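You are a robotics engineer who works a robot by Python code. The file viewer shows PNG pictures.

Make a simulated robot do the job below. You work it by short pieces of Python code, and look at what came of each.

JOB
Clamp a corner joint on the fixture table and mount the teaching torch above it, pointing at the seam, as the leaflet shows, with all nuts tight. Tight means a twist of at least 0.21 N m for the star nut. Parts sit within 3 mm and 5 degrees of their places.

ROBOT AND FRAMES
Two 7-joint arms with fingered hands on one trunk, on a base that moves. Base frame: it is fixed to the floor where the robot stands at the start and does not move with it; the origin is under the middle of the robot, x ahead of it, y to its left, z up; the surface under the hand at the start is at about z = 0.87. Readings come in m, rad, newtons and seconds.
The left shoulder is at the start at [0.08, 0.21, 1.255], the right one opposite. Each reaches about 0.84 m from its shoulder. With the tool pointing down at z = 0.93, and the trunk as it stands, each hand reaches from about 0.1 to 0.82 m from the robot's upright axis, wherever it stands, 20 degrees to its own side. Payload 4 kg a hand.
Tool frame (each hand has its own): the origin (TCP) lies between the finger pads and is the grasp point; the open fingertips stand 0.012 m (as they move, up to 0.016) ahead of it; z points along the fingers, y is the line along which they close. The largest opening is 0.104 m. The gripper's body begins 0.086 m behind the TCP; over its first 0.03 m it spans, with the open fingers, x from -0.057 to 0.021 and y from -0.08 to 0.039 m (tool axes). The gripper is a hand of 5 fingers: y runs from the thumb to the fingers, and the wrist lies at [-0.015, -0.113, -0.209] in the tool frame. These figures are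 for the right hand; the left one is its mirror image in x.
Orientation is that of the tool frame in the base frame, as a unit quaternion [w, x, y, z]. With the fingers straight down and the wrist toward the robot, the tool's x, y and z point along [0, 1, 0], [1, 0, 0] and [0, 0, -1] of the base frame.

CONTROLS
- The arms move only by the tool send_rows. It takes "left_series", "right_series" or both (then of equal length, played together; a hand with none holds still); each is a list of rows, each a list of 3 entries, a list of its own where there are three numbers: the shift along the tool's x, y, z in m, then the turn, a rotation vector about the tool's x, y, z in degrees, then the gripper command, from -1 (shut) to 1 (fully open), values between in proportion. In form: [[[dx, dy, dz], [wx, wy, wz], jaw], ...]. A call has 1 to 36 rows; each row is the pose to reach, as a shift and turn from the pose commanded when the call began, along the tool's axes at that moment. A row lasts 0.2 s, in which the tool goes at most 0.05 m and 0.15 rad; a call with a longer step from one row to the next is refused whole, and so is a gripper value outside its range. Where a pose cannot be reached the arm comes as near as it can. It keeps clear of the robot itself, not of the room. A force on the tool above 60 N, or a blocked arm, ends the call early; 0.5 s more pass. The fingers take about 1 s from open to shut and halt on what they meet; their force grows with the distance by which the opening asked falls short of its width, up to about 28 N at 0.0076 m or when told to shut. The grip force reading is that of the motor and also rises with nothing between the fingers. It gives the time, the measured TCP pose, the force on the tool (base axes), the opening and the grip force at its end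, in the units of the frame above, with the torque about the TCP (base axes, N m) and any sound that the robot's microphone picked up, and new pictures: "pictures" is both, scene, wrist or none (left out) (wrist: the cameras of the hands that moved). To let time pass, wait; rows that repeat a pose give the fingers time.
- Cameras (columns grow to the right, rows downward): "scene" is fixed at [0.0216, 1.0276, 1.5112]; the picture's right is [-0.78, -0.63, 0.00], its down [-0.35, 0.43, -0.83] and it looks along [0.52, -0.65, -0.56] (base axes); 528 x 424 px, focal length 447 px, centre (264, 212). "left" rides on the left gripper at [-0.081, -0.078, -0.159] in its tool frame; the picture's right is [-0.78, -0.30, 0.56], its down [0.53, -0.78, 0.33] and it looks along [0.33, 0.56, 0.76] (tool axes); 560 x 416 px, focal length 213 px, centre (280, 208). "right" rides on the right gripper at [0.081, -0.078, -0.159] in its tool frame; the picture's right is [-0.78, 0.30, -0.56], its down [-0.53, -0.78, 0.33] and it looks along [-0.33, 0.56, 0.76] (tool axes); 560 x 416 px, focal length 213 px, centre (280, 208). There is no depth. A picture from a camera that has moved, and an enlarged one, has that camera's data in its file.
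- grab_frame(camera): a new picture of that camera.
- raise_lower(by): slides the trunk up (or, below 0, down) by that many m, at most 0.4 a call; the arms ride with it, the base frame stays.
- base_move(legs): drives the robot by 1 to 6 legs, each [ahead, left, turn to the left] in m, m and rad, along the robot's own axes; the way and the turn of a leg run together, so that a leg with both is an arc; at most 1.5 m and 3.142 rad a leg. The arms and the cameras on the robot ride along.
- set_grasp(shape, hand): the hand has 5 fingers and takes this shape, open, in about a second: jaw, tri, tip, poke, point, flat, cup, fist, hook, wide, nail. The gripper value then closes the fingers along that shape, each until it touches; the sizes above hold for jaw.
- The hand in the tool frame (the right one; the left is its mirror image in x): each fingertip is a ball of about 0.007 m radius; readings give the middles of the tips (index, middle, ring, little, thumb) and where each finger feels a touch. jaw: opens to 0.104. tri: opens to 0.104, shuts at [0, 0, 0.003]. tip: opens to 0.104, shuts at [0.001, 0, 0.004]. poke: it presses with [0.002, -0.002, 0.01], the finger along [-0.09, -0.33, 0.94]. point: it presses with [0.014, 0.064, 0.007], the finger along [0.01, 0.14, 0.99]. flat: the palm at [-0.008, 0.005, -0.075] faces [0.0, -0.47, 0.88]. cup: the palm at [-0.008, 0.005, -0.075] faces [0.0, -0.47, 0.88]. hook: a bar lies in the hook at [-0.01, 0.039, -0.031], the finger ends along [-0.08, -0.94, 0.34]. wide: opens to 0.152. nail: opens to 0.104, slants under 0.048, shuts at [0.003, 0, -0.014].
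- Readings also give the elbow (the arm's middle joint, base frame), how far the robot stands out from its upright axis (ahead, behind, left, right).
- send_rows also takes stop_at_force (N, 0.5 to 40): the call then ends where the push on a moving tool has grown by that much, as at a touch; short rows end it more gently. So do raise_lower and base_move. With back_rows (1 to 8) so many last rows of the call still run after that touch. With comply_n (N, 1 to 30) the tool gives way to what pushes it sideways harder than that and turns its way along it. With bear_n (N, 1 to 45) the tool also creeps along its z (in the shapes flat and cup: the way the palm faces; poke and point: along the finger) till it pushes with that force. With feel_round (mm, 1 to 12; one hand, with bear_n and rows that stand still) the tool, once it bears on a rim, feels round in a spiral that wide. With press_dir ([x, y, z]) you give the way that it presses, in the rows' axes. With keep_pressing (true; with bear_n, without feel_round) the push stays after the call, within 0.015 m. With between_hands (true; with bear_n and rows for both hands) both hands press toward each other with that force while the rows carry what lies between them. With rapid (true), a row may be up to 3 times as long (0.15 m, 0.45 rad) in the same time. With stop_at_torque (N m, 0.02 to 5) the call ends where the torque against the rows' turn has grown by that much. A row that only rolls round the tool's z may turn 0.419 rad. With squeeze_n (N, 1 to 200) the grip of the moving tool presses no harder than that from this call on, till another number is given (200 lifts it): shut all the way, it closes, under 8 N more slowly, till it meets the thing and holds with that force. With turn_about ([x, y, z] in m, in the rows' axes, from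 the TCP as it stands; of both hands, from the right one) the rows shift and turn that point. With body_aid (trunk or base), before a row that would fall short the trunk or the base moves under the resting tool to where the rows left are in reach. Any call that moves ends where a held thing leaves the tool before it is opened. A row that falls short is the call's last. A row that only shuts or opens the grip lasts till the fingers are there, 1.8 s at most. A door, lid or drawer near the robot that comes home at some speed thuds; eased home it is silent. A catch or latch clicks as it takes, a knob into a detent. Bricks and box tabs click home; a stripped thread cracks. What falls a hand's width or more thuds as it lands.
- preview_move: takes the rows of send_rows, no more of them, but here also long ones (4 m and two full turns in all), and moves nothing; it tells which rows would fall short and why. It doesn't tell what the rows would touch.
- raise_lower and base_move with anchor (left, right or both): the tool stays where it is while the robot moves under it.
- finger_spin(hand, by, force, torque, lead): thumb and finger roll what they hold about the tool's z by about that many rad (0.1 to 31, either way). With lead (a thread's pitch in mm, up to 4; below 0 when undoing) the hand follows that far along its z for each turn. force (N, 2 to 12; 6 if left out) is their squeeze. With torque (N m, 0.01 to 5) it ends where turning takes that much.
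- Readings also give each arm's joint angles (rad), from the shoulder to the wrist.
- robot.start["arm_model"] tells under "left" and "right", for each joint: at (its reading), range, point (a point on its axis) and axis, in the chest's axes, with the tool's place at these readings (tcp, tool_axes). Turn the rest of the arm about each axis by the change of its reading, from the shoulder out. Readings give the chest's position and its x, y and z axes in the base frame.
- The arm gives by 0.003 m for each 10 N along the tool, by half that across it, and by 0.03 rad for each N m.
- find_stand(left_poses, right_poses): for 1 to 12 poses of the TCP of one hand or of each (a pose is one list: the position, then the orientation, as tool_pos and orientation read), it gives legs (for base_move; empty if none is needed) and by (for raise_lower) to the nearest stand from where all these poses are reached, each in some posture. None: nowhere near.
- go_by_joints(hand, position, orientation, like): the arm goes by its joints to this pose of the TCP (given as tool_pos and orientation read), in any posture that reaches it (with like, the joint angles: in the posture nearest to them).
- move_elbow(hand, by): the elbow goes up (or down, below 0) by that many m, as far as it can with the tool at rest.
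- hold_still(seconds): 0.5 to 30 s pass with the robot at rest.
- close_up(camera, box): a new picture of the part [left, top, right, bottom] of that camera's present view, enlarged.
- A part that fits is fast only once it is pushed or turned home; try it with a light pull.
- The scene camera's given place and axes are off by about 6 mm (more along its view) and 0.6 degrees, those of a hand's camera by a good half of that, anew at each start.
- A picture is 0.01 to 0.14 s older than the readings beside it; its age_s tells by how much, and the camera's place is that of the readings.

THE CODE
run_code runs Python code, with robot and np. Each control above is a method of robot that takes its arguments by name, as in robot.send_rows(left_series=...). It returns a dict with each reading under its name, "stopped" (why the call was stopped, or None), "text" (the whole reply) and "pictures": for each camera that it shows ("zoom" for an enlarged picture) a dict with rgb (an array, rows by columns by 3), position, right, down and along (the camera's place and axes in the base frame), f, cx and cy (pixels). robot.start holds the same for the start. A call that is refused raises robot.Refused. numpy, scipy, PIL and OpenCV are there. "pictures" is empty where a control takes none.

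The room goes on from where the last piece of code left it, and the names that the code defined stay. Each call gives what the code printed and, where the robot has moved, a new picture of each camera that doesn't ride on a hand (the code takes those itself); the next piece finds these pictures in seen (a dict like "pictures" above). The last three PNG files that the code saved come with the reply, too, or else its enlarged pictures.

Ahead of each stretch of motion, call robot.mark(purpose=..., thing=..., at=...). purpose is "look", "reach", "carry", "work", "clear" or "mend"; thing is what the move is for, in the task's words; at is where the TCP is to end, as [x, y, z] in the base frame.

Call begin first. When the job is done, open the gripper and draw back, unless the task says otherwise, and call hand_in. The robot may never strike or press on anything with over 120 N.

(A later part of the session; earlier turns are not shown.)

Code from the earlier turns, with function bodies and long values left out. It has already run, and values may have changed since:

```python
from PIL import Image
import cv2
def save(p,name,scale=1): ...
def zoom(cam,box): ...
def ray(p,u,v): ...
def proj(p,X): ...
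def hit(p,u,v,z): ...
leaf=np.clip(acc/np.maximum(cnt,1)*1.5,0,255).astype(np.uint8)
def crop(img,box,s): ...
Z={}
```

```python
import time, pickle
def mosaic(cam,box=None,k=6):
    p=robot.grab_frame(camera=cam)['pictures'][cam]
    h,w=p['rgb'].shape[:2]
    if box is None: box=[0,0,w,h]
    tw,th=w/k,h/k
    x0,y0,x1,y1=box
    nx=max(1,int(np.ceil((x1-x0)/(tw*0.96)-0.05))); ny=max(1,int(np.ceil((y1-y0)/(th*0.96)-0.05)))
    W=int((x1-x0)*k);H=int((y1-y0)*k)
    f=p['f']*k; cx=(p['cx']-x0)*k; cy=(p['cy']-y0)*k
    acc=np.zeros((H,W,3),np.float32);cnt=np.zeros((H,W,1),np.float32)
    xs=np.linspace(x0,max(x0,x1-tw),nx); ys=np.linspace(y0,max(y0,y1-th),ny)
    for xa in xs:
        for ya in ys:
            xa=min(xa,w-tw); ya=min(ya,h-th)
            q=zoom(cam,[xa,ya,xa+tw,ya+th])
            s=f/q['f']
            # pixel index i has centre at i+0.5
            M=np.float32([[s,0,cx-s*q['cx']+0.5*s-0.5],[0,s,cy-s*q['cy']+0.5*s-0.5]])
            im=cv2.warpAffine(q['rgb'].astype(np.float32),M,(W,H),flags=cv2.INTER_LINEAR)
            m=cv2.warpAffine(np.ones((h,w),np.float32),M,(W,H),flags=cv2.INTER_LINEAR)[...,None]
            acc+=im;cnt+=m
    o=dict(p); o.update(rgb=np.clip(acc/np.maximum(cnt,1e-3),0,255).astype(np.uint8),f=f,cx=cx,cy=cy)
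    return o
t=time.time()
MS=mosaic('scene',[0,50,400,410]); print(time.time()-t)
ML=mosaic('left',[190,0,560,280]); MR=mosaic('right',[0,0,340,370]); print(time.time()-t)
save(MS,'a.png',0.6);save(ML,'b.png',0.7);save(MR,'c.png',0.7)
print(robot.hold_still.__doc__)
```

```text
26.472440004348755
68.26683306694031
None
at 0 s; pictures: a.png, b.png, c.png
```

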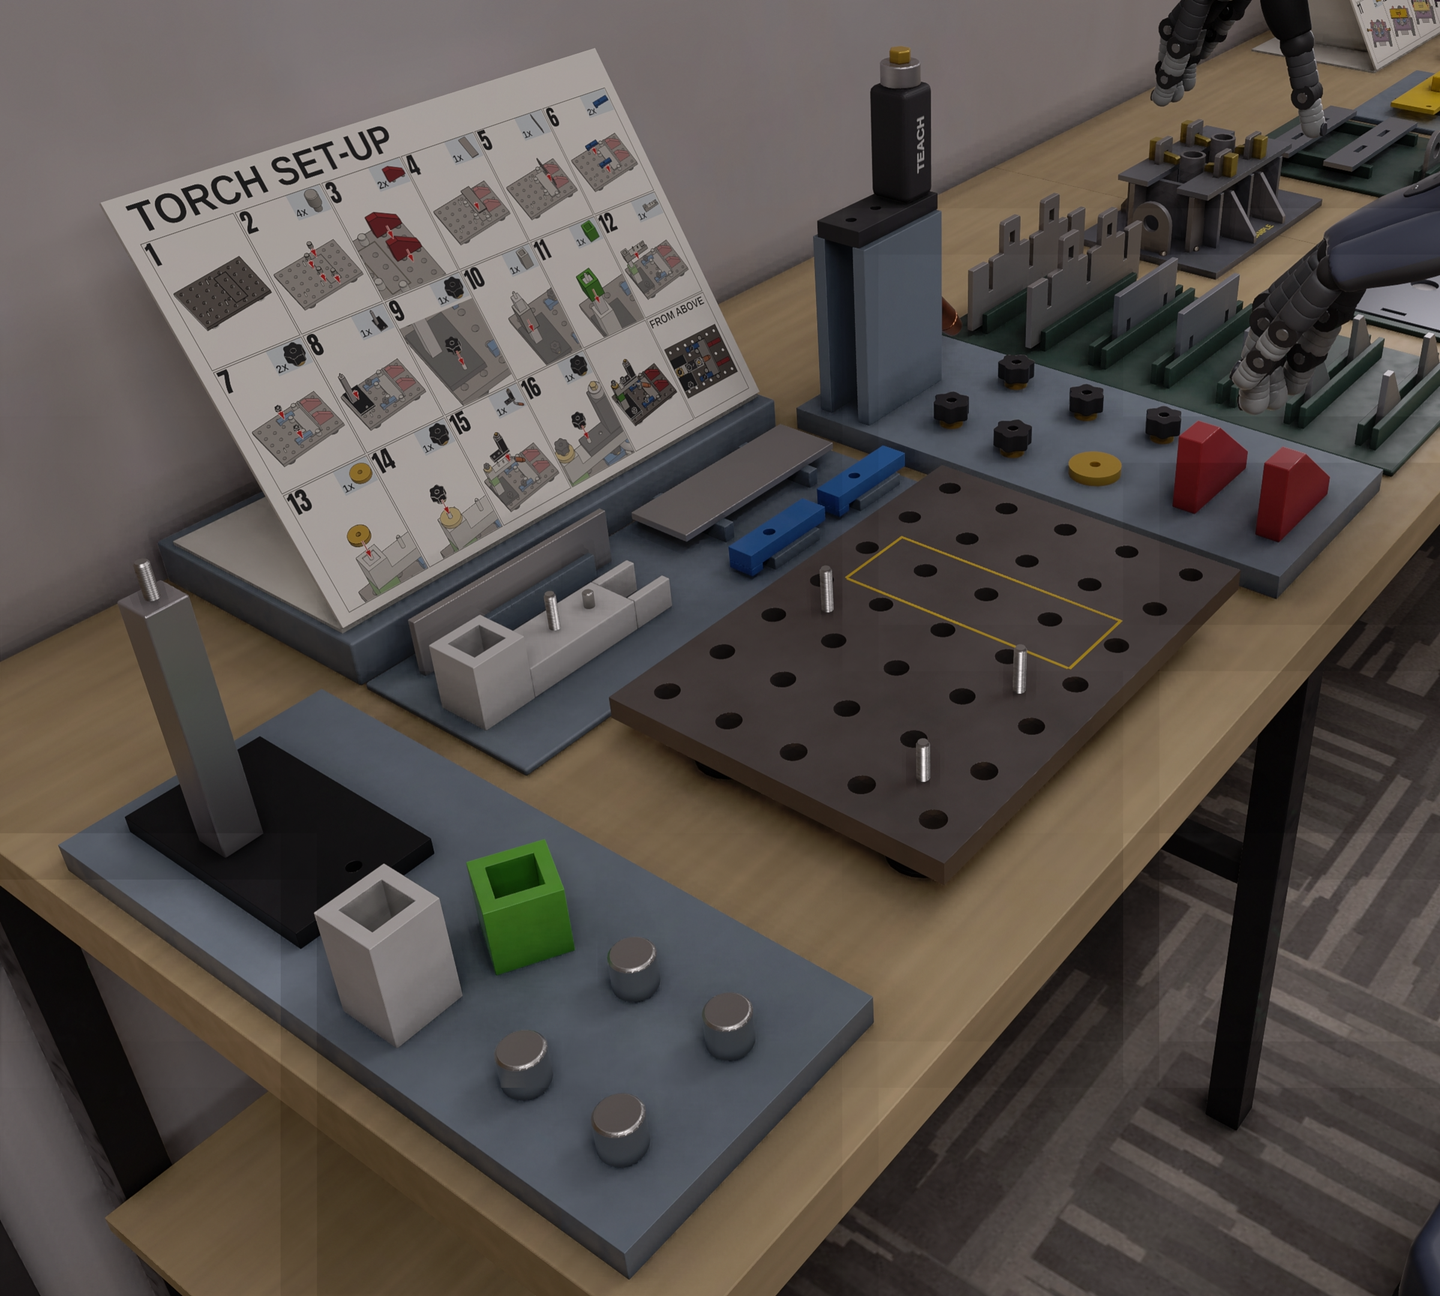

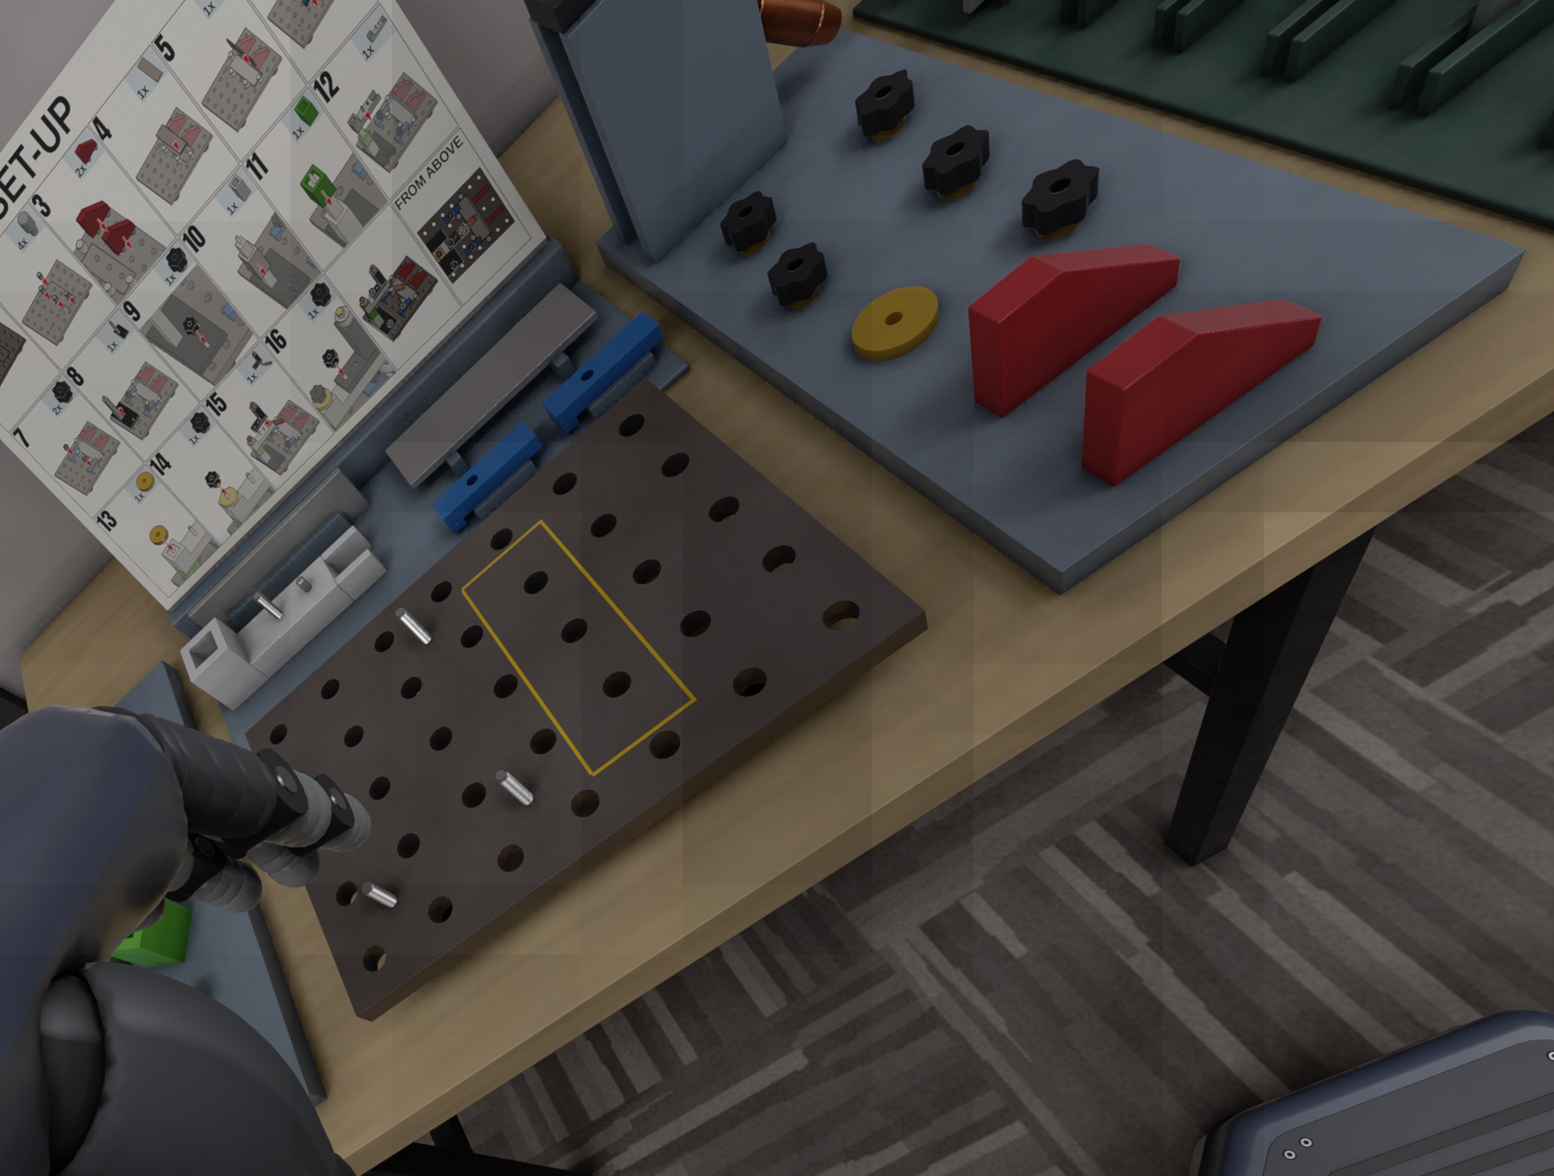

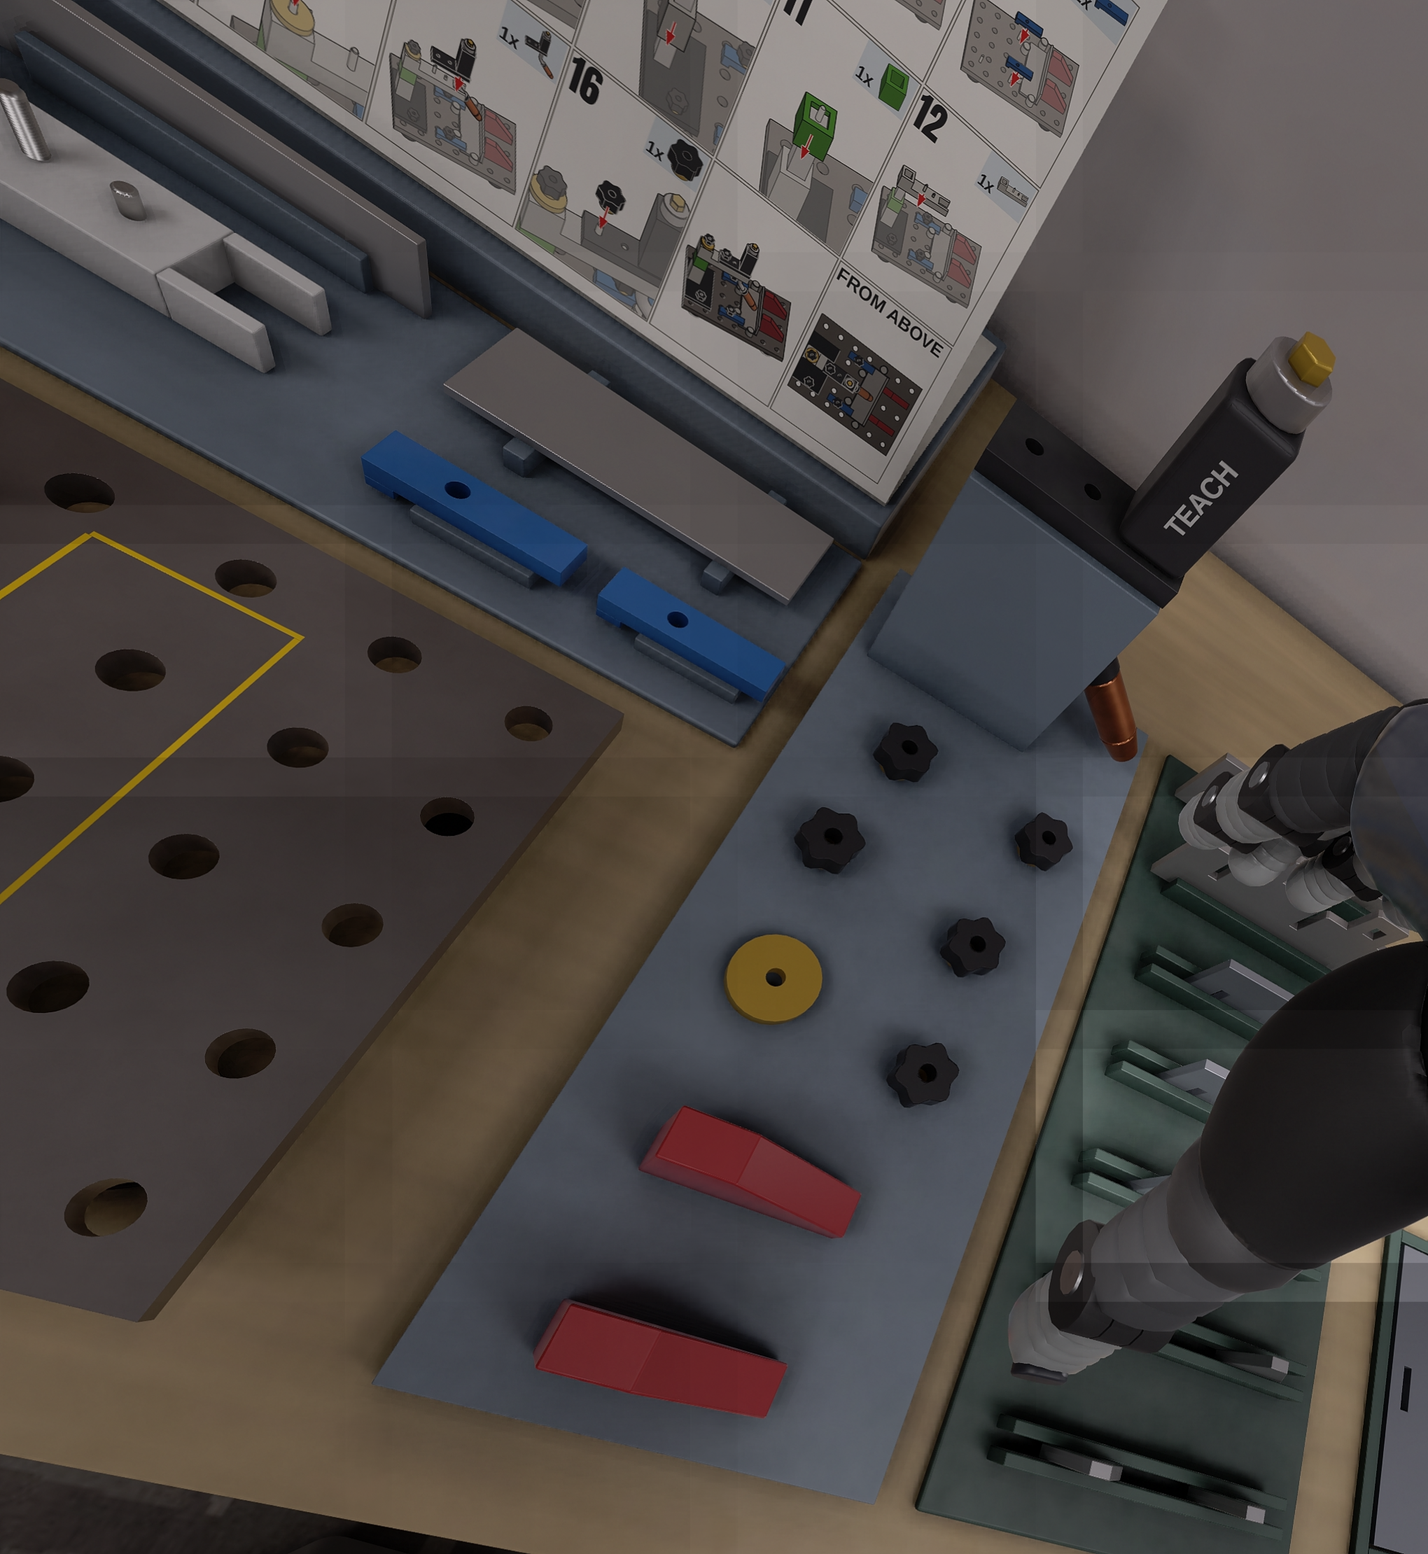

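```python
from scipy.spatial.transform import Rotation as Rot
from scipy.optimize import least_squares
from scipy import ndimage as ndi
np.set_printoptions(precision=4,suppress=True,linewidth=160)
hs={0:[(667,691),(722,651),(773,614),None,(867,547),(910,517),(950,488)],
1:[(729,720),(783,679),(833,640),(880,604),(925,570),(967,538),(1006,508)],
2:[(793,751),(846,708),(896,667),(942,630),(986,594),(1027,561),(1065,529)],
3:[(861,784),None,(962,696),None,(1049,619),(1089,584),(1127,551)],
4:[(933,819),(984,771),(1031,726),(1075,684),(1116,645),(1155,608),(1191,574)]}
hl={0:[(631,425),(565,483),(501,539),(441,591),(384,641),(330,689),(278,734)],
1:[(675,464),(603,525),(536,582),(471,636),(411,687),(353,736)],
2:[(724,509),(647,571),(574,630),(505,685),(441,738),(380,788)],
3:[(779,558),(695,623),(617,684),(543,741),(473,795),(408,845)],
4:[(841,614),(750,682),(665,744),(585,803),(510,858),(440,909),(374,958)]}
hr={0:[(528,723),(394,654),(246,578),(79,492)],1:[(447,816),(297,747),(130,669)],2:[(352,924),(183,856)],3:[(240,1053),(48,986)],4:[(105,1207)]}
obs=[]
for r_ in range(5):
    for c,p in enumerate(hs[r_]):
        if p: obs.append(('S',r_,c,np.array(p)/0.6))
    for i,p in enumerate(hl[r_]): obs.append(('L',r_,6-i,np.array(p)/0.7))
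    for i,p in enumerate(hr[r_]): obs.append(('R',r_,6-i,np.array(p)/0.7))
CM={'S':MS,'L':ML,'R':MR}
def tri(rays):
    A=np.zeros((3,3));b=np.zeros(3)
    for o,d in rays:
        M=np.eye(3)-np.outer(d,d);A+=M;b+=M@o
    X=np.linalg.solve(A,b)
    return X,[np.linalg.norm(np.cross(X-o,d)) for o,d in rays]
for rc in [(0,6),(4,6),(0,4),(4,0),(0,0),(2,5)]:
    rs=[(np.array(CM[k]['position']),ray(CM[k],*p)) for k,r_,c,p in obs if (r_,c)==rc]
    print(rc,*tri(rs))
```

```text
(0, 6) [0.6724 0.2216 0.9055] [np.float64(0.00360968969494637), np.float64(0.0052623689132514076), np.float64(0.0028816173347842662)]
(4, 6) [0.4723 0.2085 0.9049] [np.float64(0.0033490095642027115), np.float64(0.004762028674162694), np.float64(0.0032028275949042085)]
(0, 4) [0.6665 0.3215 0.9049] [np.float64(0.003181050753045046), np.float64(0.004677170374028192), np.float64(0.002713383158782913)]
(4, 0) [0.4557 0.5079 0.8994] [np.float64(0.0021879472881733164), np.float64(0.002187947288173254)]
(0, 0) [0.6589 0.5206 0.8994] [np.float64(0.0023656340202983686), np.float64(0.0023656340202983252)]
(2, 5) [0.5693 0.265  0.9048] [np.float64(0.003533618998109032), np.float64(0.004937144067755598), np.float64(0.0030878796288704934)]
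at 0 s; pictures: none, as the robot has not moved
```

```python
print({k:v for k,v in robot.start.items() if k in('left_tool_pos','left_orientation','left_fingertips','left_force')})
def Rcam(p): 
    M=np.array([p['right'],p['down'],p['along']]).T
    u,s,vt=np.linalg.svd(M); return u@vt
def withpose(p,R,t):
    o=dict(p); o.update(position=np.array(t),right=R[:,0],down=R[:,1],along=R[:,2]); return o
def corr(p,e):
    R=Rcam(p); return withpose(p,R@Rot.from_rotvec(e[3:]).as_matrix(),np.array(p['position'])+R@e[:3])
def Rz(a): return Rot.from_rotvec([0,0,a]).as_matrix()
def holeF(r_,c,pitch=0.05): return np.array([(2-r_)*pitch,(3-c)*pitch,0])
def gray(p):
    if 'g' not in p: p['g']=ndi.gaussian_filter(p['rgb'].astype(np.float32).mean(2),0.8)
    return p['g']
def samp(g,uv): return ndi.map_coordinates(g,[uv[...,1]-0.5,uv[...,0]-0.5],order=1,mode='nearest')
def fitcircle(p,C,rad,sign=1,w=0.0025,ang=None,g=None,iters=3,fixr=False):
    # horizontal circle near C; sign=+1: brighter outside
    if g is None: g=gray(p)
    C=np.array(C,float)
    a=np.linspace(0,2*np.pi,72,endpoint=False) if ang is None else np.radians(np.linspace(ang[0],ang[1],72))
    D=np.stack([np.cos(a),np.sin(a),0*a],-1)
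    for it in range(iters):
        rs=rad+np.linspace(-w,w,61)
        I=samp(g,proj(p,C+D[:,None]*rs[None,:,None]))
        dI=ndi.gaussian_filter1d(I,1.5,axis=1,order=1)
        dI=np.abs(dI) if sign==0 else sign*dI
        j=dI[:,2:-2].argmax(1)+2; ii=np.arange(len(a))
        y0,y1,y2=dI[ii,j-1],dI[ii,j],dI[ii,j+1]
        rr=rs[j]+np.clip((y0-y2)/(2*(y0-2*y1+y2)-1e-9),-1,1)*(rs[1]-rs[0])
        P=D[:,:2]*rr[:,None]
        s=least_squares(lambda x:(np.linalg.norm(P-x[:2],axis=1)-(rad if fixr else x[2]))*1000,[0,0,rad],loss='cauchy',f_scale=0.15,x_scale=1e-3)
        C[:2]+=s.x[:2]; rad=rad if fixr else s.x[2]; w=max(w*0.6,0.001)
    return C,rad,np.median(np.abs(s.fun))
obs2=[]
for k,r_,c,p in obs:
    C,rad,e=fitcircle(CM[k],hit(CM[k],*p,0.902),0.0075)
    obs2.append((k,r_,c,proj(CM[k],C)))
    if r_ in(0,4) and c in (0,4,6): print(k,r_,c,C,rad,e)
def ba0(x):
    E={'S':x[0:6],'L':x[6:12],'R':x[12:18]}; O=x[18:21]; R=Rz(x[21])
    cams={k:corr(CM[k],E[k]) for k in E}
    res=[(proj(cams[k],O+R@holeF(r_,c,x[22]))-p)/0.5 for k,r_,c,p in obs2]
    res+= [E['S'][:3]/[.004,.004,.008],E['S'][3:]/.007,E['L'][:3]/.002,E['L'][3:]/.004,E['R'][:3]/.002,E['R'][3:]/.004,[(x[22]-0.05)/0.002]]
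    return np.concatenate(res)
s=least_squares(ba0,np.r_[np.zeros(18),0.565,0.365,0.903,0.06,0.05],x_scale=1e-3,loss='soft_l1')
print(s.x[:18].reshape(3,6),s.x[18:],np.std(s.fun[:-19])*0.5, np.abs(s.fun[:-19]).max()*.5); X0=s.x
```

```text
{'left_tool_pos': [0.2784, 0.3825, 1.164], 'left_orientation': [0.001, 0.707, 0.707, -0.001], 'left_force': [1.2, 1.4, -0.2], 'left_fingertips': [[-0.0054, 0.0577, 0.0031], [0.0104, 0.0594, 0.0039], [0.0281, 0.0597, -0.0006], [0.0431, 0.0564, -0.019], [-0.0001, -0.0585, 0.0024]]}
S 0 0 [0.6525 0.5242 0.902 ] 0.008095255840465164 0.05625751264207689
S 0 4 [0.6652 0.3234 0.902 ] 0.008056655379649667 0.056541388486318865
S 0 6 [0.6717 0.2231 0.902 ] 0.00804671613317069 0.08036903708769344
L 0 6 [0.6801 0.2159 0.902 ] 0.008131294045833825 0.10113374889545584
L 0 4 [0.6731 0.3176 0.902 ] 0.008020821930699626 0.07896513956802495
L 0 0 [0.6591 0.5198 0.902 ] 0.007966888763366202 0.10863117008345999
R 0 6 [0.6735 0.2251 0.902 ] 0.008180084150812636 0.02988210883518236
R 0 4 [0.667  0.3256 0.902 ] 0.008178700062468985 0.03136797248757747
S 4 0 [0.4509 0.511  0.902 ] 0.008122493595828981 0.05338747874423372
S 4 4 [0.4638 0.3103 0.902 ] 0.008029749843154117 0.06430931987576413
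S 4 6 [0.4703 0.2101 0.902 ] 0.0080202735985212 0.07413511041131932
L 4 6 [0.4764 0.2037 0.902 ] 0.008213027985698037 0.06467805395875356
L 4 4 [0.4697 0.3053 0.902 ] 0.008136999728665653 0.03920080010806973
L 4 0 [0.4565 0.5074 0.902 ] 0.007965717671414716 0.10339590400728227
R 4 6 [0.4724 0.2121 0.902 ] 0.00823090652950881 0.030464546873099768
[[-0.0029 -0.0007  0.0029  0.0016  0.0012 -0.0022]
 [-0.0001  0.0006  0.0015 -0.0075 -0.0062  0.0006]
 [ 0.0013  0.0009 -0.001   0.0027  0.0011 -0.0002]] [0.5629 0.3675 0.9047 0.0664 0.0502] 0.052706358047733555 0.16947972753621343
at 0 s; pictures: none, as the robot has not moved
```

```python
def ba1(x): return ba0(np.r_[x,0.05])
s=least_squares(ba1,X0[:22],x_scale=1e-3,loss='soft_l1'); X1=s.x
print(X1[:18].reshape(3,6),X1[18:],np.std(s.fun[:-19])*0.5)
FO=X1[18:21].copy(); FY=X1[21]
def toF(p,O=None,Y=None):
    O=FO if O is None else O; Y=FY if Y is None else Y
    return withpose(p,Rz(-Y)@Rcam(p),Rz(-Y)@(np.array(p['position'])-O))
SF=toF(corr(MS,X1[0:6])); LF=toF(corr(ML,X1[6:12])); RF=toF(corr(MR,X1[12:18]))
def T3(s=None,l=None,r=None,name=''):
    rs=[]
    if s: rs.append((SF['position'],ray(SF,s[0]/0.6,s[1]/0.6)))
    if l: rs.append((LF['position'],ray(LF,l[0]/0.7,l[1]/0.7)))
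    if r: rs.append((RF['position'],ray(RF,r[0]/0.7,r[1]/0.7)))
    X,e=tri(rs); print(name,(X*1000).round(1),(np.array(e)*1000).round(2)); return X
T3((951,401),(746,212),(909,747),'nutA')
T3((1012,428),(795,265),(833,836),'nutB')
T3((1016,362),(883,92),(1048,837),'nutC')
T3((1086,392),(955,149),(977,944),'nutD')
T3((1164,413),(1059,185),(927,1073),'nutE')
T3((1095,464),(894,318),(776,977),'washer')
T3((769,532),(472,480),(457,489),'strap1 hole')
T3((857,475),(587,375),(677,619),'strap2 hole')
T3((632,515),(386,452),(444,384),'plate far-left')
T3((685,537),(412,485),None,'plate near-left')
T3((832,444),(596,314),(787,599),'plate near-right')
T3((779,425),(562,284),(833,540),'plate far-right')
T3((1279,578),(1061,574),(374,1382),'rtray near-left')
T3((1381,472),(1524,252),(875,1502),'rtray near-right')
T3((945,866),(360,1015),None,'table near-left')
T3((1239,570),(925,612),(140,1321),'table near-right')
T3((826,568),(401,612),None,'stud far top')
T3((1021,648),(502,777),None,'stud near top')
T3((923,742),(368,888),None,'stud post top')
T3((851,220),None,(1034,446),'torch hole1')
T3((875,208),None,(1093,491),'torch hole2')
T3((900,50),None,(1317,355),'torch top')
T3((550,594),(259,598),(8,88),'arm stud top')
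T3((588,593),(301,580),(122,190),'arm pin top')
T3((604,511),(339,470),(425,240),'upright top right')
T3((411,620),(188,617),None,'upright top left')
T3((527,770),None,None) if 0 else 0
T3((873,997),(325,1097),None,'ltray near right top?')
```

```text
[[-0.002  -0.0019  0.0066  0.0016  0.0014 -0.0021]
 [-0.0001  0.0002  0.0019 -0.0074 -0.0061  0.0007]
 [ 0.0005  0.0012 -0.0015  0.0024  0.0009 -0.0001]] [0.5617 0.367  0.9065 0.0662] 0.054689682416979475
nutA [ 196.1 -288.4  -14.6] [0.32 0.56 0.3 ]
nutB [ 127.6 -276.7  -14.1] [0.49 0.22 0.34]
nutC [ 191.1 -379.2  -13.8] [0.19 0.4  0.24]
nutD [ 111.5 -365.2  -13.8] [0.56 0.27 0.42]
nutE [  38.8 -366.8  -12.2] [0.37 0.32 0.17]
washer [  55.3 -286.4  -27.8] [0.07 0.11 0.07]
strap1 hole [200.  -59.8 -28. ] [0.22 0.34 0.27]
strap2 hole [ 198.  -161.9  -26.4] [0.91 0.38 0.73]
plate far-left [275.2 -16.7 -24.8] [16.4  12.87 24.05]
plate near-left [251.2 -24.  -32.8] [0. 0.]
plate near-right [ 249.4 -196.   -31.3] [0.19 0.65 0.53]
plate far-right [ 305.6 -197.1  -32.1] [0.87 0.88 0.66]
rtray near-left [-129.4 -235.4  -37.8] [0.19 0.25 0.1 ]
rtray near-right [-128.7 -425.6  -39. ] [0.59 0.1  0.5 ]
table near-left [-124.3  173.7   -2.8] [0.38 0.38]
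table near-right [-124.4 -175.    -0.9] [0.81 0.66 0.29]
stud far top [75.1 24.3 32. ] [0.26 0.26]
stud near top [-75.6  25.   31.9] [0.41 0.41]
stud post top [-75.  124.5  25.6] [0.46 0.46]
torch hole1 [ 274.7 -261.7  133. ] [0.1 0.1]
torch hole2 [ 275.5 -294.   132.7] [0.08 0.08]
torch top [ 274.8 -330.1  249.3] [0.66 0.66]
arm stud top [235.1 119.1   0.8] [0.78 1.12 0.38]
arm pin top [235.   87.  -15.1] [0.4  0.79 0.58]
upright top right [295.4  12.8  -6.8] [1.41 0.77 1.84]
upright top left [293.2 187.4  -4.9] [0.98 0.98]
ltray near right top? [-129.6  240.9  -44.1] [3.7 3.7]
at 0 s; pictures: none, as the robot has not moved
```

```python
from PIL import ImageDraw
def ortho(p,z,xr,yr,s=6,step=10,gain=1.6,grid=True):
    # mm units; up=+x, left=+y
    H=int((xr[1]-xr[0])*s);W=int((yr[1]-yr[0])*s)
    X=xr[1]-(np.arange(H)+.5)/s; Y=yr[1]-(np.arange(W)+.5)/s
    P=np.stack(np.broadcast_arrays(X[:,None],Y[None,:],z),-1)/1000
    uv=proj(p,P).astype(np.float32)-0.5
    im=cv2.remap(p['rgb'],uv[...,0],uv[...,1],cv2.INTER_CUBIC)
    im=Image.fromarray((255*np.clip(im/255*gain,0,1)**0.8).astype(np.uint8)); d=ImageDraw.Draw(im,'RGBA')
    if grid:
        for x in np.arange(np.ceil(xr[0]/step)*step,xr[1],step):
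            v=(xr[1]-x)*s; d.line([0,v,W,v],fill=(0,255,255,60)); d.text((2,v-11),'%d'%x,fill=(255,255,0,255))
        for y in np.arange(np.ceil(yr[0]/step)*step,yr[1],step):
            u=(yr[1]-y)*s; d.line([u,0,u,H],fill=(0,255,255,60)); d.text((u+2,2),'%d'%y,fill=(255,255,0,255))
    return im
def side(p,axis,val,hr,zr,s=6,step=10,gain=1.6):
    # vertical plane axis('x' or 'y')=val ; horizontal decreasing to the right
    H=int((zr[1]-zr[0])*s);W=int((hr[1]-hr[0])*s)
    Zz=zr[1]-(np.arange(H)+.5)/s; Y=hr[1]-(np.arange(W)+.5)/s
    a=(val,Y[None,:],Zz[:,None]) if axis=='x' else (Y[None,:],val,Zz[:,None])
    P=np.stack(np.broadcast_arrays(*a),-1)/1000
    uv=proj(p,P).astype(np.float32)-0.5
    im=cv2.remap(p['rgb'],uv[...,0],uv[...,1],cv2.INTER_CUBIC)
    im=Image.fromarray((255*np.clip(im/255*gain,0,1)**0.8).astype(np.uint8)); d=ImageDraw.Draw(im,'RGBA')
    for x in np.arange(np.ceil(zr[0]/step)*step,zr[1],step):
        v=(zr[1]-x)*s; d.line([0,v,W,v],fill=(0,255,255,60)); d.text((2,v-11),'%d'%x,fill=(255,255,0,255))
    for y in np.arange(np.ceil(hr[0]/step)*step,hr[1],step):
        u=(hr[1]-y)*s; d.line([u,0,u,H],fill=(0,255,255,60)); d.text((u+2,2),'%d'%y,fill=(255,255,0,255))
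    return im
def hcat(ims,v=False):
    if v:
        o=Image.new('RGB',(max(i.width for i in ims),sum(i.height+4 for i in ims)));y=0
        for i in ims:o.paste(i,(0,y));y+=i.height+4
    else:
        o=Image.new('RGB',(sum(i.width+4 for i in ims),max(i.height for i in ims)));x=0
        for i in ims:o.paste(i,(x,0));x+=i.width+4
    return o
ortho(SF,0,(-135,135),(-185,185),s=4).save('a.png')
hcat([ortho(c,-32,(180,320),(-220,-10),s=4) for c in (SF,RF)],1).save('b.png')
```

```text
at 0 s; pictures: a.png, b.png
```

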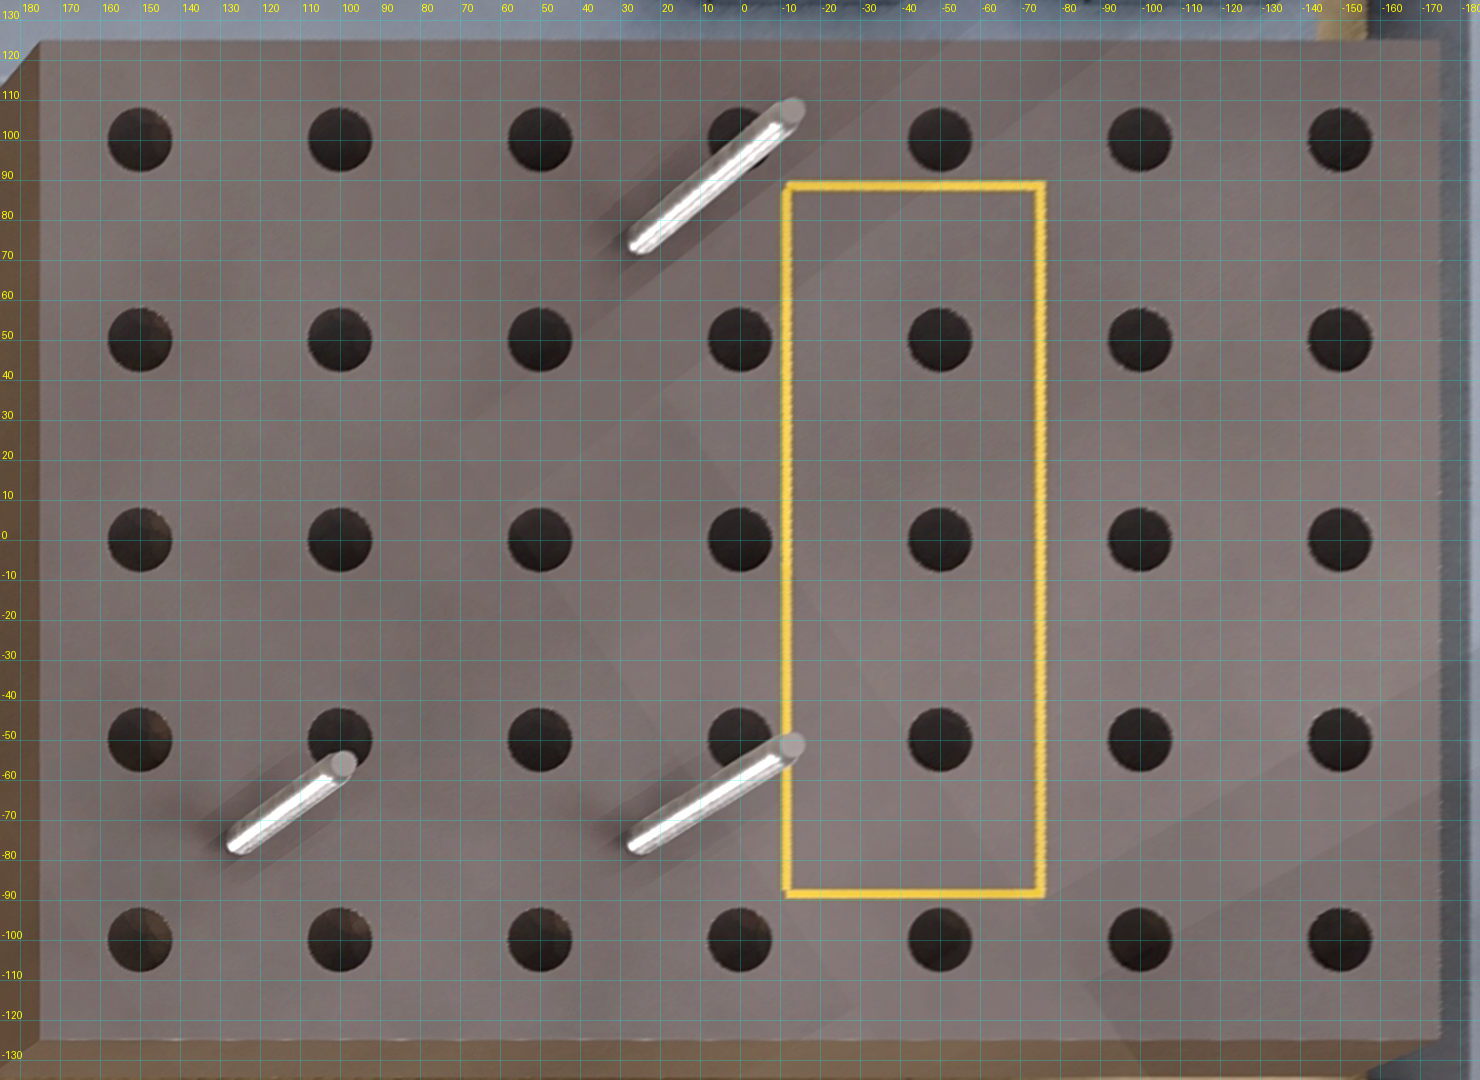

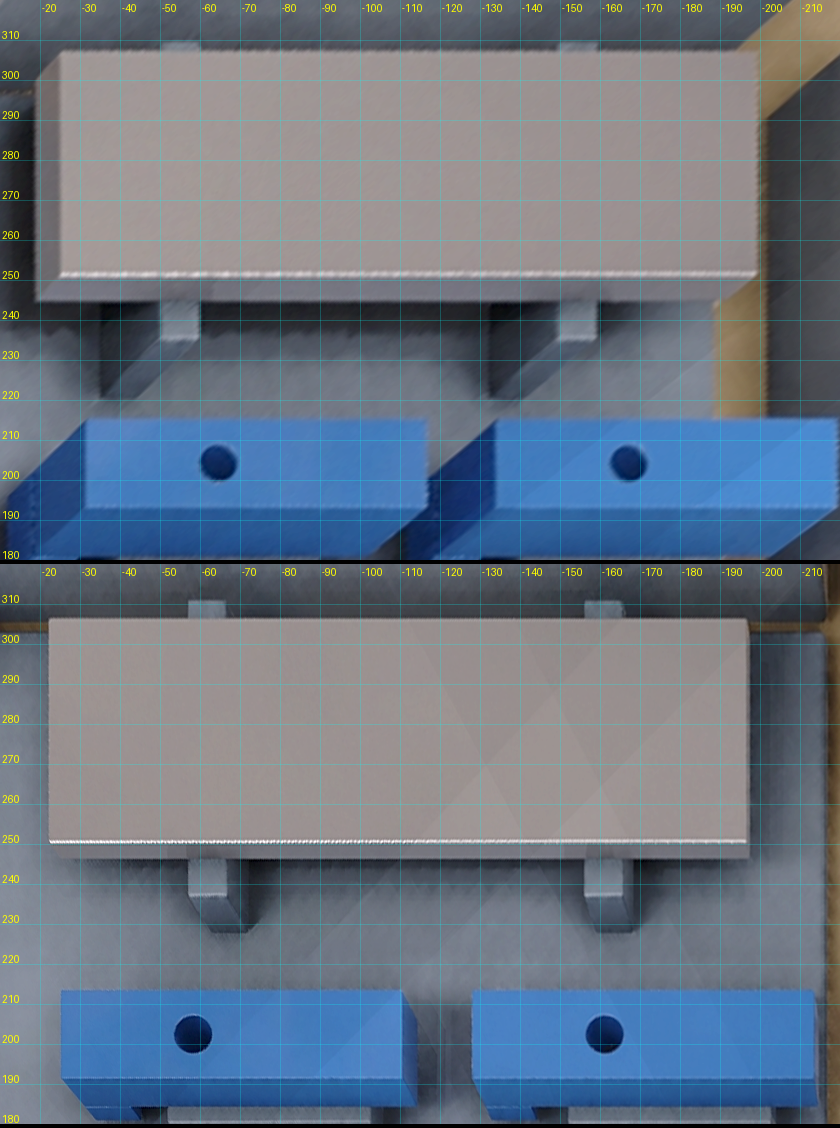

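```python
def prism(poly,z0,z1):
    # ccw polygon; returns edges (A,B,n1,n2)
    P=np.array(poly,float);n=len(P);E=[]
    N=[np.r_[P[(i+1)%n,1]-P[i,1],P[i,0]-P[(i+1)%n,0],0] for i in range(n)]
    for i in range(n):
        a,b=P[i],P[(i+1)%n]
        E.append((np.r_[a,z1],np.r_[b,z1],N[i],np.array([0,0,1.])))
        E.append((np.r_[a,z0],np.r_[b,z0],N[i],np.array([0,0,-1.])))
        E.append((np.r_[a,z0],np.r_[a,z1],N[i],N[i-1]))
    return E
def boxE(x0,x1,y0,y1,z0,z1): return prism([(x0,y0),(x1,y0),(x1,y1),(x0,y1)],z0,z1)
UP=np.array([0,0,1.])
def loopE(poly,z):
    n=len(poly); return [(np.r_[poly[i],z],np.r_[poly[(i+1)%n],z],UP,UP) for i in range(n)]
def sqE(h,z,c=(0,0)): return loopE([(c[0]-h,c[1]-h),(c[0]+h,c[1]-h),(c[0]+h,c[1]+h),(c[0]-h,c[1]+h)],z)
def circE(r,z,c=(0,0),n=16): 
    r=r*(1+(np.pi/n)**2/3)
    return loopE([(c[0]+r*np.cos(a),c[1]+r*np.sin(a)) for a in np.arange(n)*2*np.pi/n],z)
def xf(E,R,t): return [(R@a+t,R@b+t,R@n1,R@n2) for a,b,n1,n2 in E]
def place(E,x,y,z,yaw=0,rx=0,ry=0): return xf(E,Rot.from_euler('xyz',[rx,ry,yaw],degrees=True).as_matrix(),np.array([x,y,z],float))
def vis(p,e):
    v=np.array(p['position'])*1000-(e[0]+e[1])/2; return v@e[2]>0 or v@e[3]>0
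def colf(p):
    if 'cf' not in p: p['cf']=[ndi.gaussian_filter(np.sqrt(p['rgb'][...,i].astype(np.float32))*12,0.8) for i in range(3)]
    return p['cf']
def efit(model,x0,cams,ws=(10,6,3,2),prior=None,verbose=True,thr=0.6):
    x=np.array(x0,float)
    for w in ws:
        E=model(x); data=[]
        for p in cams:
            cf=colf(p); H,W=cf[0].shape
            for i,e in enumerate(E):
                if not vis(p,e): continue
                a,b=proj(p,e[0]/1000),proj(p,e[1]/1000); L=np.linalg.norm(b-a)
                if L<2: continue
                n=int(np.clip(L/6,1,30)); ts=(np.arange(n)+.5)/n*0.86+0.07
                nr=np.array([-(b-a)[1],(b-a)[0]])/L; pts=a+ts[:,None]*(b-a)
                ss=np.arange(-w-2,w+2.01,0.5)
                uv=pts[:,None]+ss[None,:,None]*nr
                G=np.sqrt(sum(ndi.gaussian_filter1d(samp(c,uv),1.5,axis=1,order=1)**2 for c in cf))
                Gw=G*np.exp(-0.5*(ss/(1.5*w))**2)
                j=Gw[:,3:-3].argmax(1)+3; ii=np.arange(n)
                y0,y1,y2=G[ii,j-1],G[ii,j],G[ii,j+1]
                ok=(y1>thr)&(y1>=y0)&(y1>=y2)&(pts[:,0]>3)&(pts[:,0]<W-3)&(pts[:,1]>3)&(pts[:,1]<H-3)
                off=ss[j]+np.clip((y0-y2)/(2*(y0-2*y1+y2)-1e-9),-1,1)*0.5
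                if ok.any(): data.append((p,i,(pts+off[:,None]*nr)[ok]))
        def res(xx):
            E=model(xx);o=[]
            for p,i,q in data:
                a,b=proj(p,np.array([E[i][0],E[i][1]])/1000); d=(b-a)/np.linalg.norm(b-a)
                o.append((q-a)@np.array([-d[1],d[0]]))
            o.append((xx-np.array(x0))/(np.array(prior) if prior is not None else 20.)*0.3)
            return np.concatenate(o)
        s=least_squares(res,x,loss='cauchy',f_scale=max(0.5,w/5),max_nfev=30); x=s.x
    if verbose: print(x.round(2),'med px',np.median(np.abs(s.fun)).round(2),'n',len(s.fun))
    return x
def over(p,E,pad=40,size=500,gain=1.6,col=(0,255,0,200)):
    pts=np.array([proj(p,e[k]/1000) for e in E for k in (0,1)])
    lo=pts.min(0)-pad;hi=pts.max(0)+pad; sc=size/max(hi-lo)
    M=np.float32([[sc,0,(0.5-lo[0])*sc-0.5],[0,sc,(0.5-lo[1])*sc-0.5]])
    im=cv2.warpAffine(p['rgb'],M,(int((hi-lo)[0]*sc),int((hi-lo)[1]*sc)),flags=cv2.INTER_CUBIC)
    im=Image.fromarray((255*np.clip(im/255*gain,0,1)**0.8).astype(np.uint8)); d=ImageDraw.Draw(im,'RGBA')
    for e in E:
        if vis(p,e):
            a,b=(proj(p,e[0]/1000)-lo)*sc,(proj(p,e[1]/1000)-lo)*sc; d.line([*a,*b],fill=col)
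    return im
CAMS=[SF,LF,RF]
m=lambda x: place(boxE(-x[4]/2,x[4]/2,-x[5]/2,x[5]/2,-x[6],0),*x[:4])
xp=efit(m,[277,-109,-30,0,56,174,5],CAMS,ws=(5,3,2)); i1=hcat([over(c,m(xp)) for c in CAMS])
m=lambda x: place(boxE(-x[4]/2,x[4]/2,-x[5]/2,x[5]/2,-x[6],0),*x[:4])
xu=efit(m,[296,100,-7,0,5,174,40],CAMS,ws=(6,3,2)); i2=hcat([over(c,m(xu)) for c in CAMS])
m=lambda x: place(boxE(-x[4]/2,x[4]/2,x[5],x[6],-x[7],0)+circE(x[8],0),*x[:4])
xs1=efit(m,[200,-59.5,-28,0,22,-52,33,10,4.6],CAMS,ws=(6,3,2)); i3=hcat([over(c,m(xs1)) for c in CAMS])
xs2=efit(m,[200,-161.5,-28,0,22,-52,33,10,4.6],CAMS,ws=(6,3,2))
hcat([i1,i2,i3],1).save('a.png')
```

```text
[ 276.98 -110.    -30.36    0.01   56.33  173.98    5.28] med px 0.23 n 340
[295.12 100.03  -6.51  -0.     6.14 173.71  38.72] med px 0.25 n 256
[199.95 -60.   -28.2    0.02  22.08 -51.87  32.82  11.5    4.55] med px 0.14 n 336
[ 199.97 -162.02  -28.25    0.     22.11  -51.94   32.94   11.45    4.51] med px 0.13 n 333
at 0 s; pictures: a.png
```

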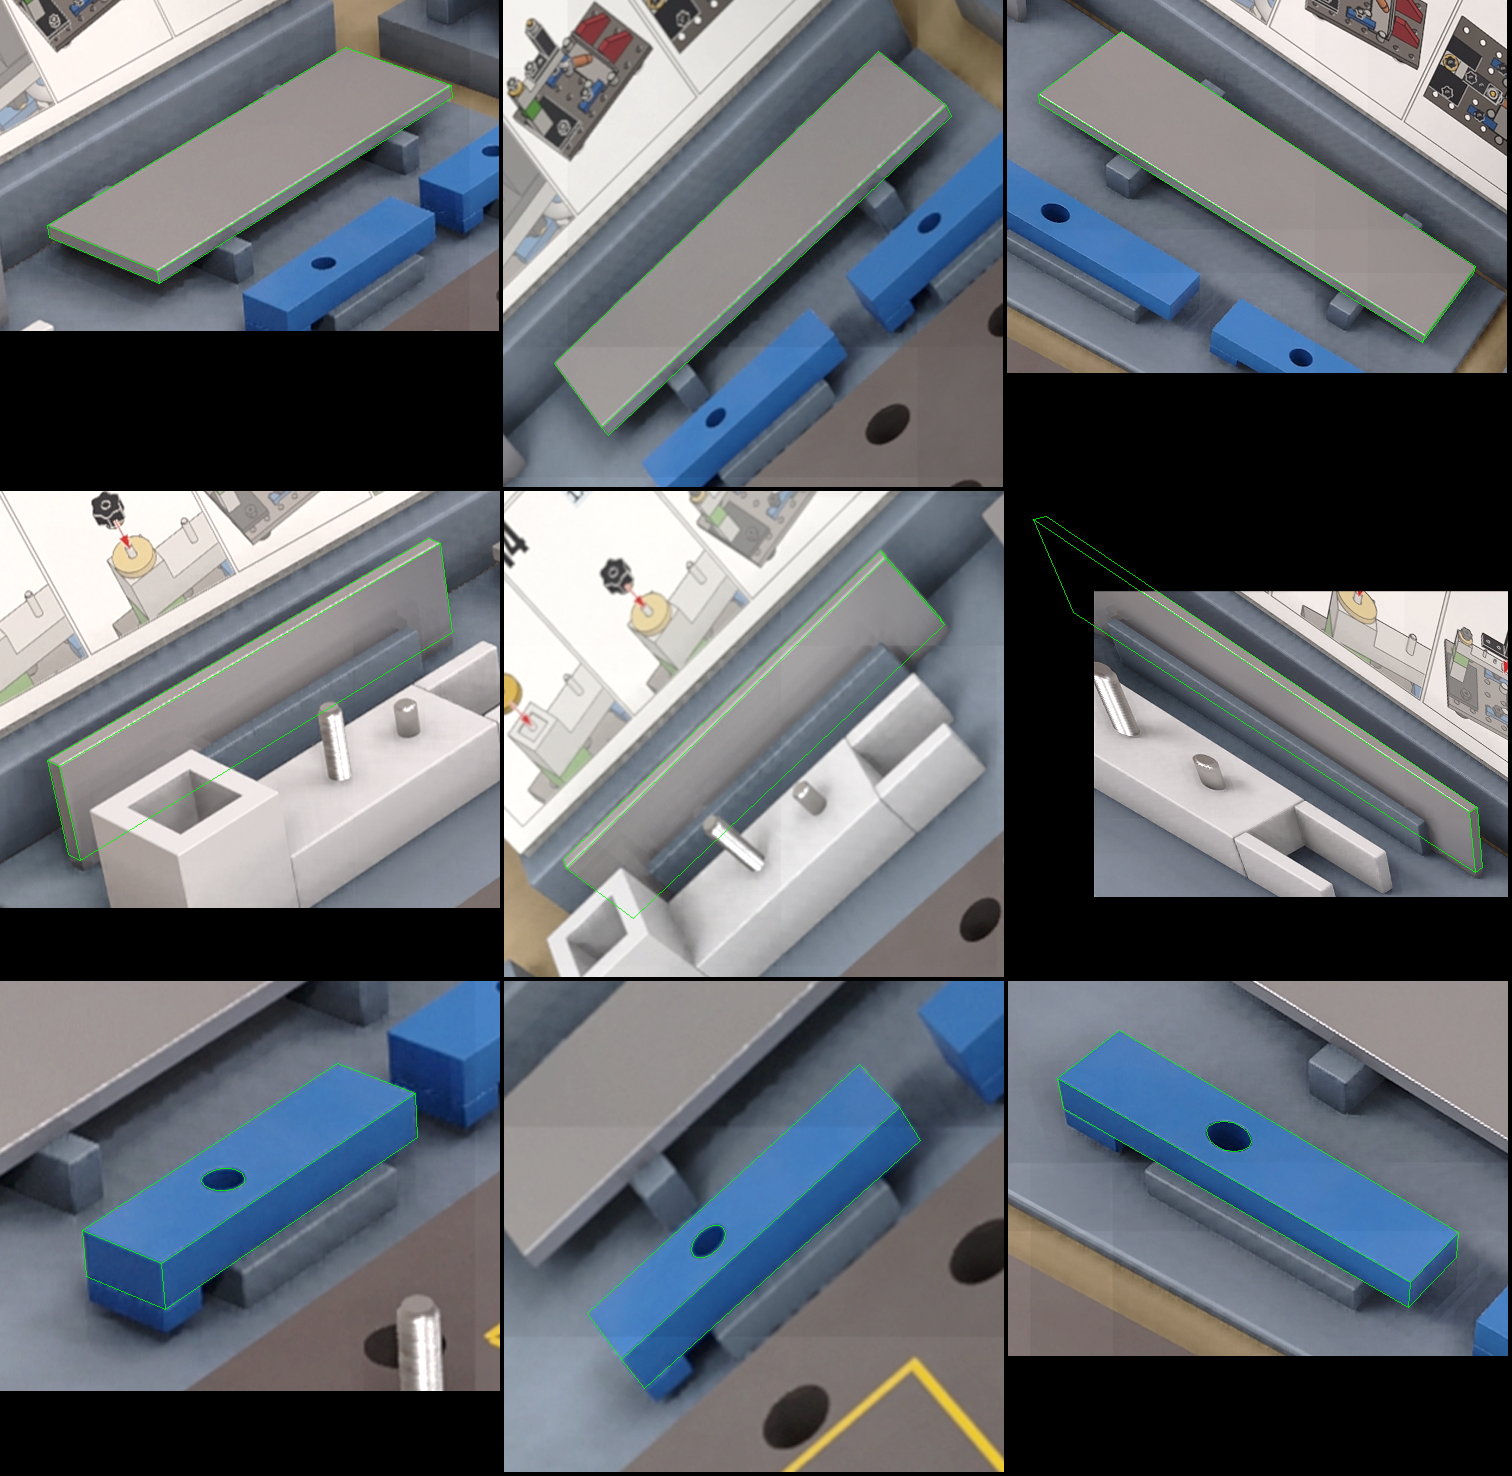

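```python
def rect(x0,x1,y0,y1): return [(x0,y0),(x1,y0),(x1,y1),(x0,y1)]
m=lambda x: boxE(x[0],x[1],x[2],x[3],x[5],x[4])
xt=efit(m,[-129.4,300,-425,-235,-37,-50],CAMS,ws=(8,4,2))
print('ltray at -36', [ (hit(SF,u/.6,v/.6,-0.0363)*1000).round(1) for u,v in [(873,997),(628,1254),(59,848),(322,690)]])
T3((1178,438),(970,307),(684,1107),'brA tl far')
T3((1200,443),(999,322),(654,1152),'brA tl near')
T3((1217,424),(1060,270),(738,1183),'brA knee near')
T3((1246,452),(1179,257),(842,1237),'brA end near')
T3((1194,511),(1001,417),(640,1168),'brA bottom near')
T3((1286,469),(1120,391),(537,1367),'brB tl near')
T3((1328,482),(1321,318),(767,1416),'brB end near')
T3((431,645),(181,651),None,'arm box far left')
T3((474,668),(191,678),None,'arm box near left')
T3((524,638),(222,643),None,'arm box near right')
T3((486,728),(232,709),None,'arm box near left bottom')
T3((667,579),(372,548),(262,328),'fork near end')
T3((633,564),(358,531),(321,290),'fork far end')
T3((818,223),None,(1015,396),'torch plate far left')
T3((855,233),None,(985,452),'torch plate near left')
T3((937,194),None,(1177,590),'torch plate near right')
T3((956,325),(835,20),(1124,757),'torch tip')
```

```text
[-129.94  298.14 -424.93 -235.06  -36.25  -55.6 ] med px 0.13 n 376
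ltray at -36 [array([-129.8,  245.2,  -36.3]), array([-131.1,  424. ,  -36.3]), array([317.4, 425.8, -36.3]), array([319. , 245.8, -36.3])]
brA tl far [ -20.  -276.6   24.1] [0.65 0.71 0.51]
brA tl near [ -38.8 -275.6   25.8] [0.54 1.09 0.68]
brA knee near [ -38.1 -305.7   27.4] [1.64 0.94 1.06]
brA end near [ -38.7 -362.6  -20.7] [0.78 0.71 0.75]
brA bottom near [ -39.1 -276.   -33.6] [0.57 0.64 0.27]
brB tl near [-108.6 -275.6   26.2] [1.04 0.78 0.97]
brB end near [-108.1 -364.4  -25. ] [1.09 1.33 0.85]
arm box far left [255.3 201.9   0.3] [0.17 0.17]
arm box near left [216.7 201.3   0. ] [1.32 1.32]
arm box near right [215.3 161.9   2.6] [3.23 3.23]
arm box near left bottom [214.8 202.4 -47.6] [0.21 0.21]
fork near end [219.1  29.  -27.2] [1.64 1.7  1.67]
fork far end [252.4  30.  -28.1] [1.13 2.05 2.97]
torch plate far left [ 294.3 -243.8  132.4] [0.83 0.83]
torch plate near left [ 257.  -245.4  130.1] [1.45 1.45]
torch plate near right [ 254.5 -349.8  132.7] [0.71 0.71]
torch tip [ 271.1 -404.3   -9.7] [1.   1.24 1.52]
at 0 s; pictures: none, as the robot has not moved
```

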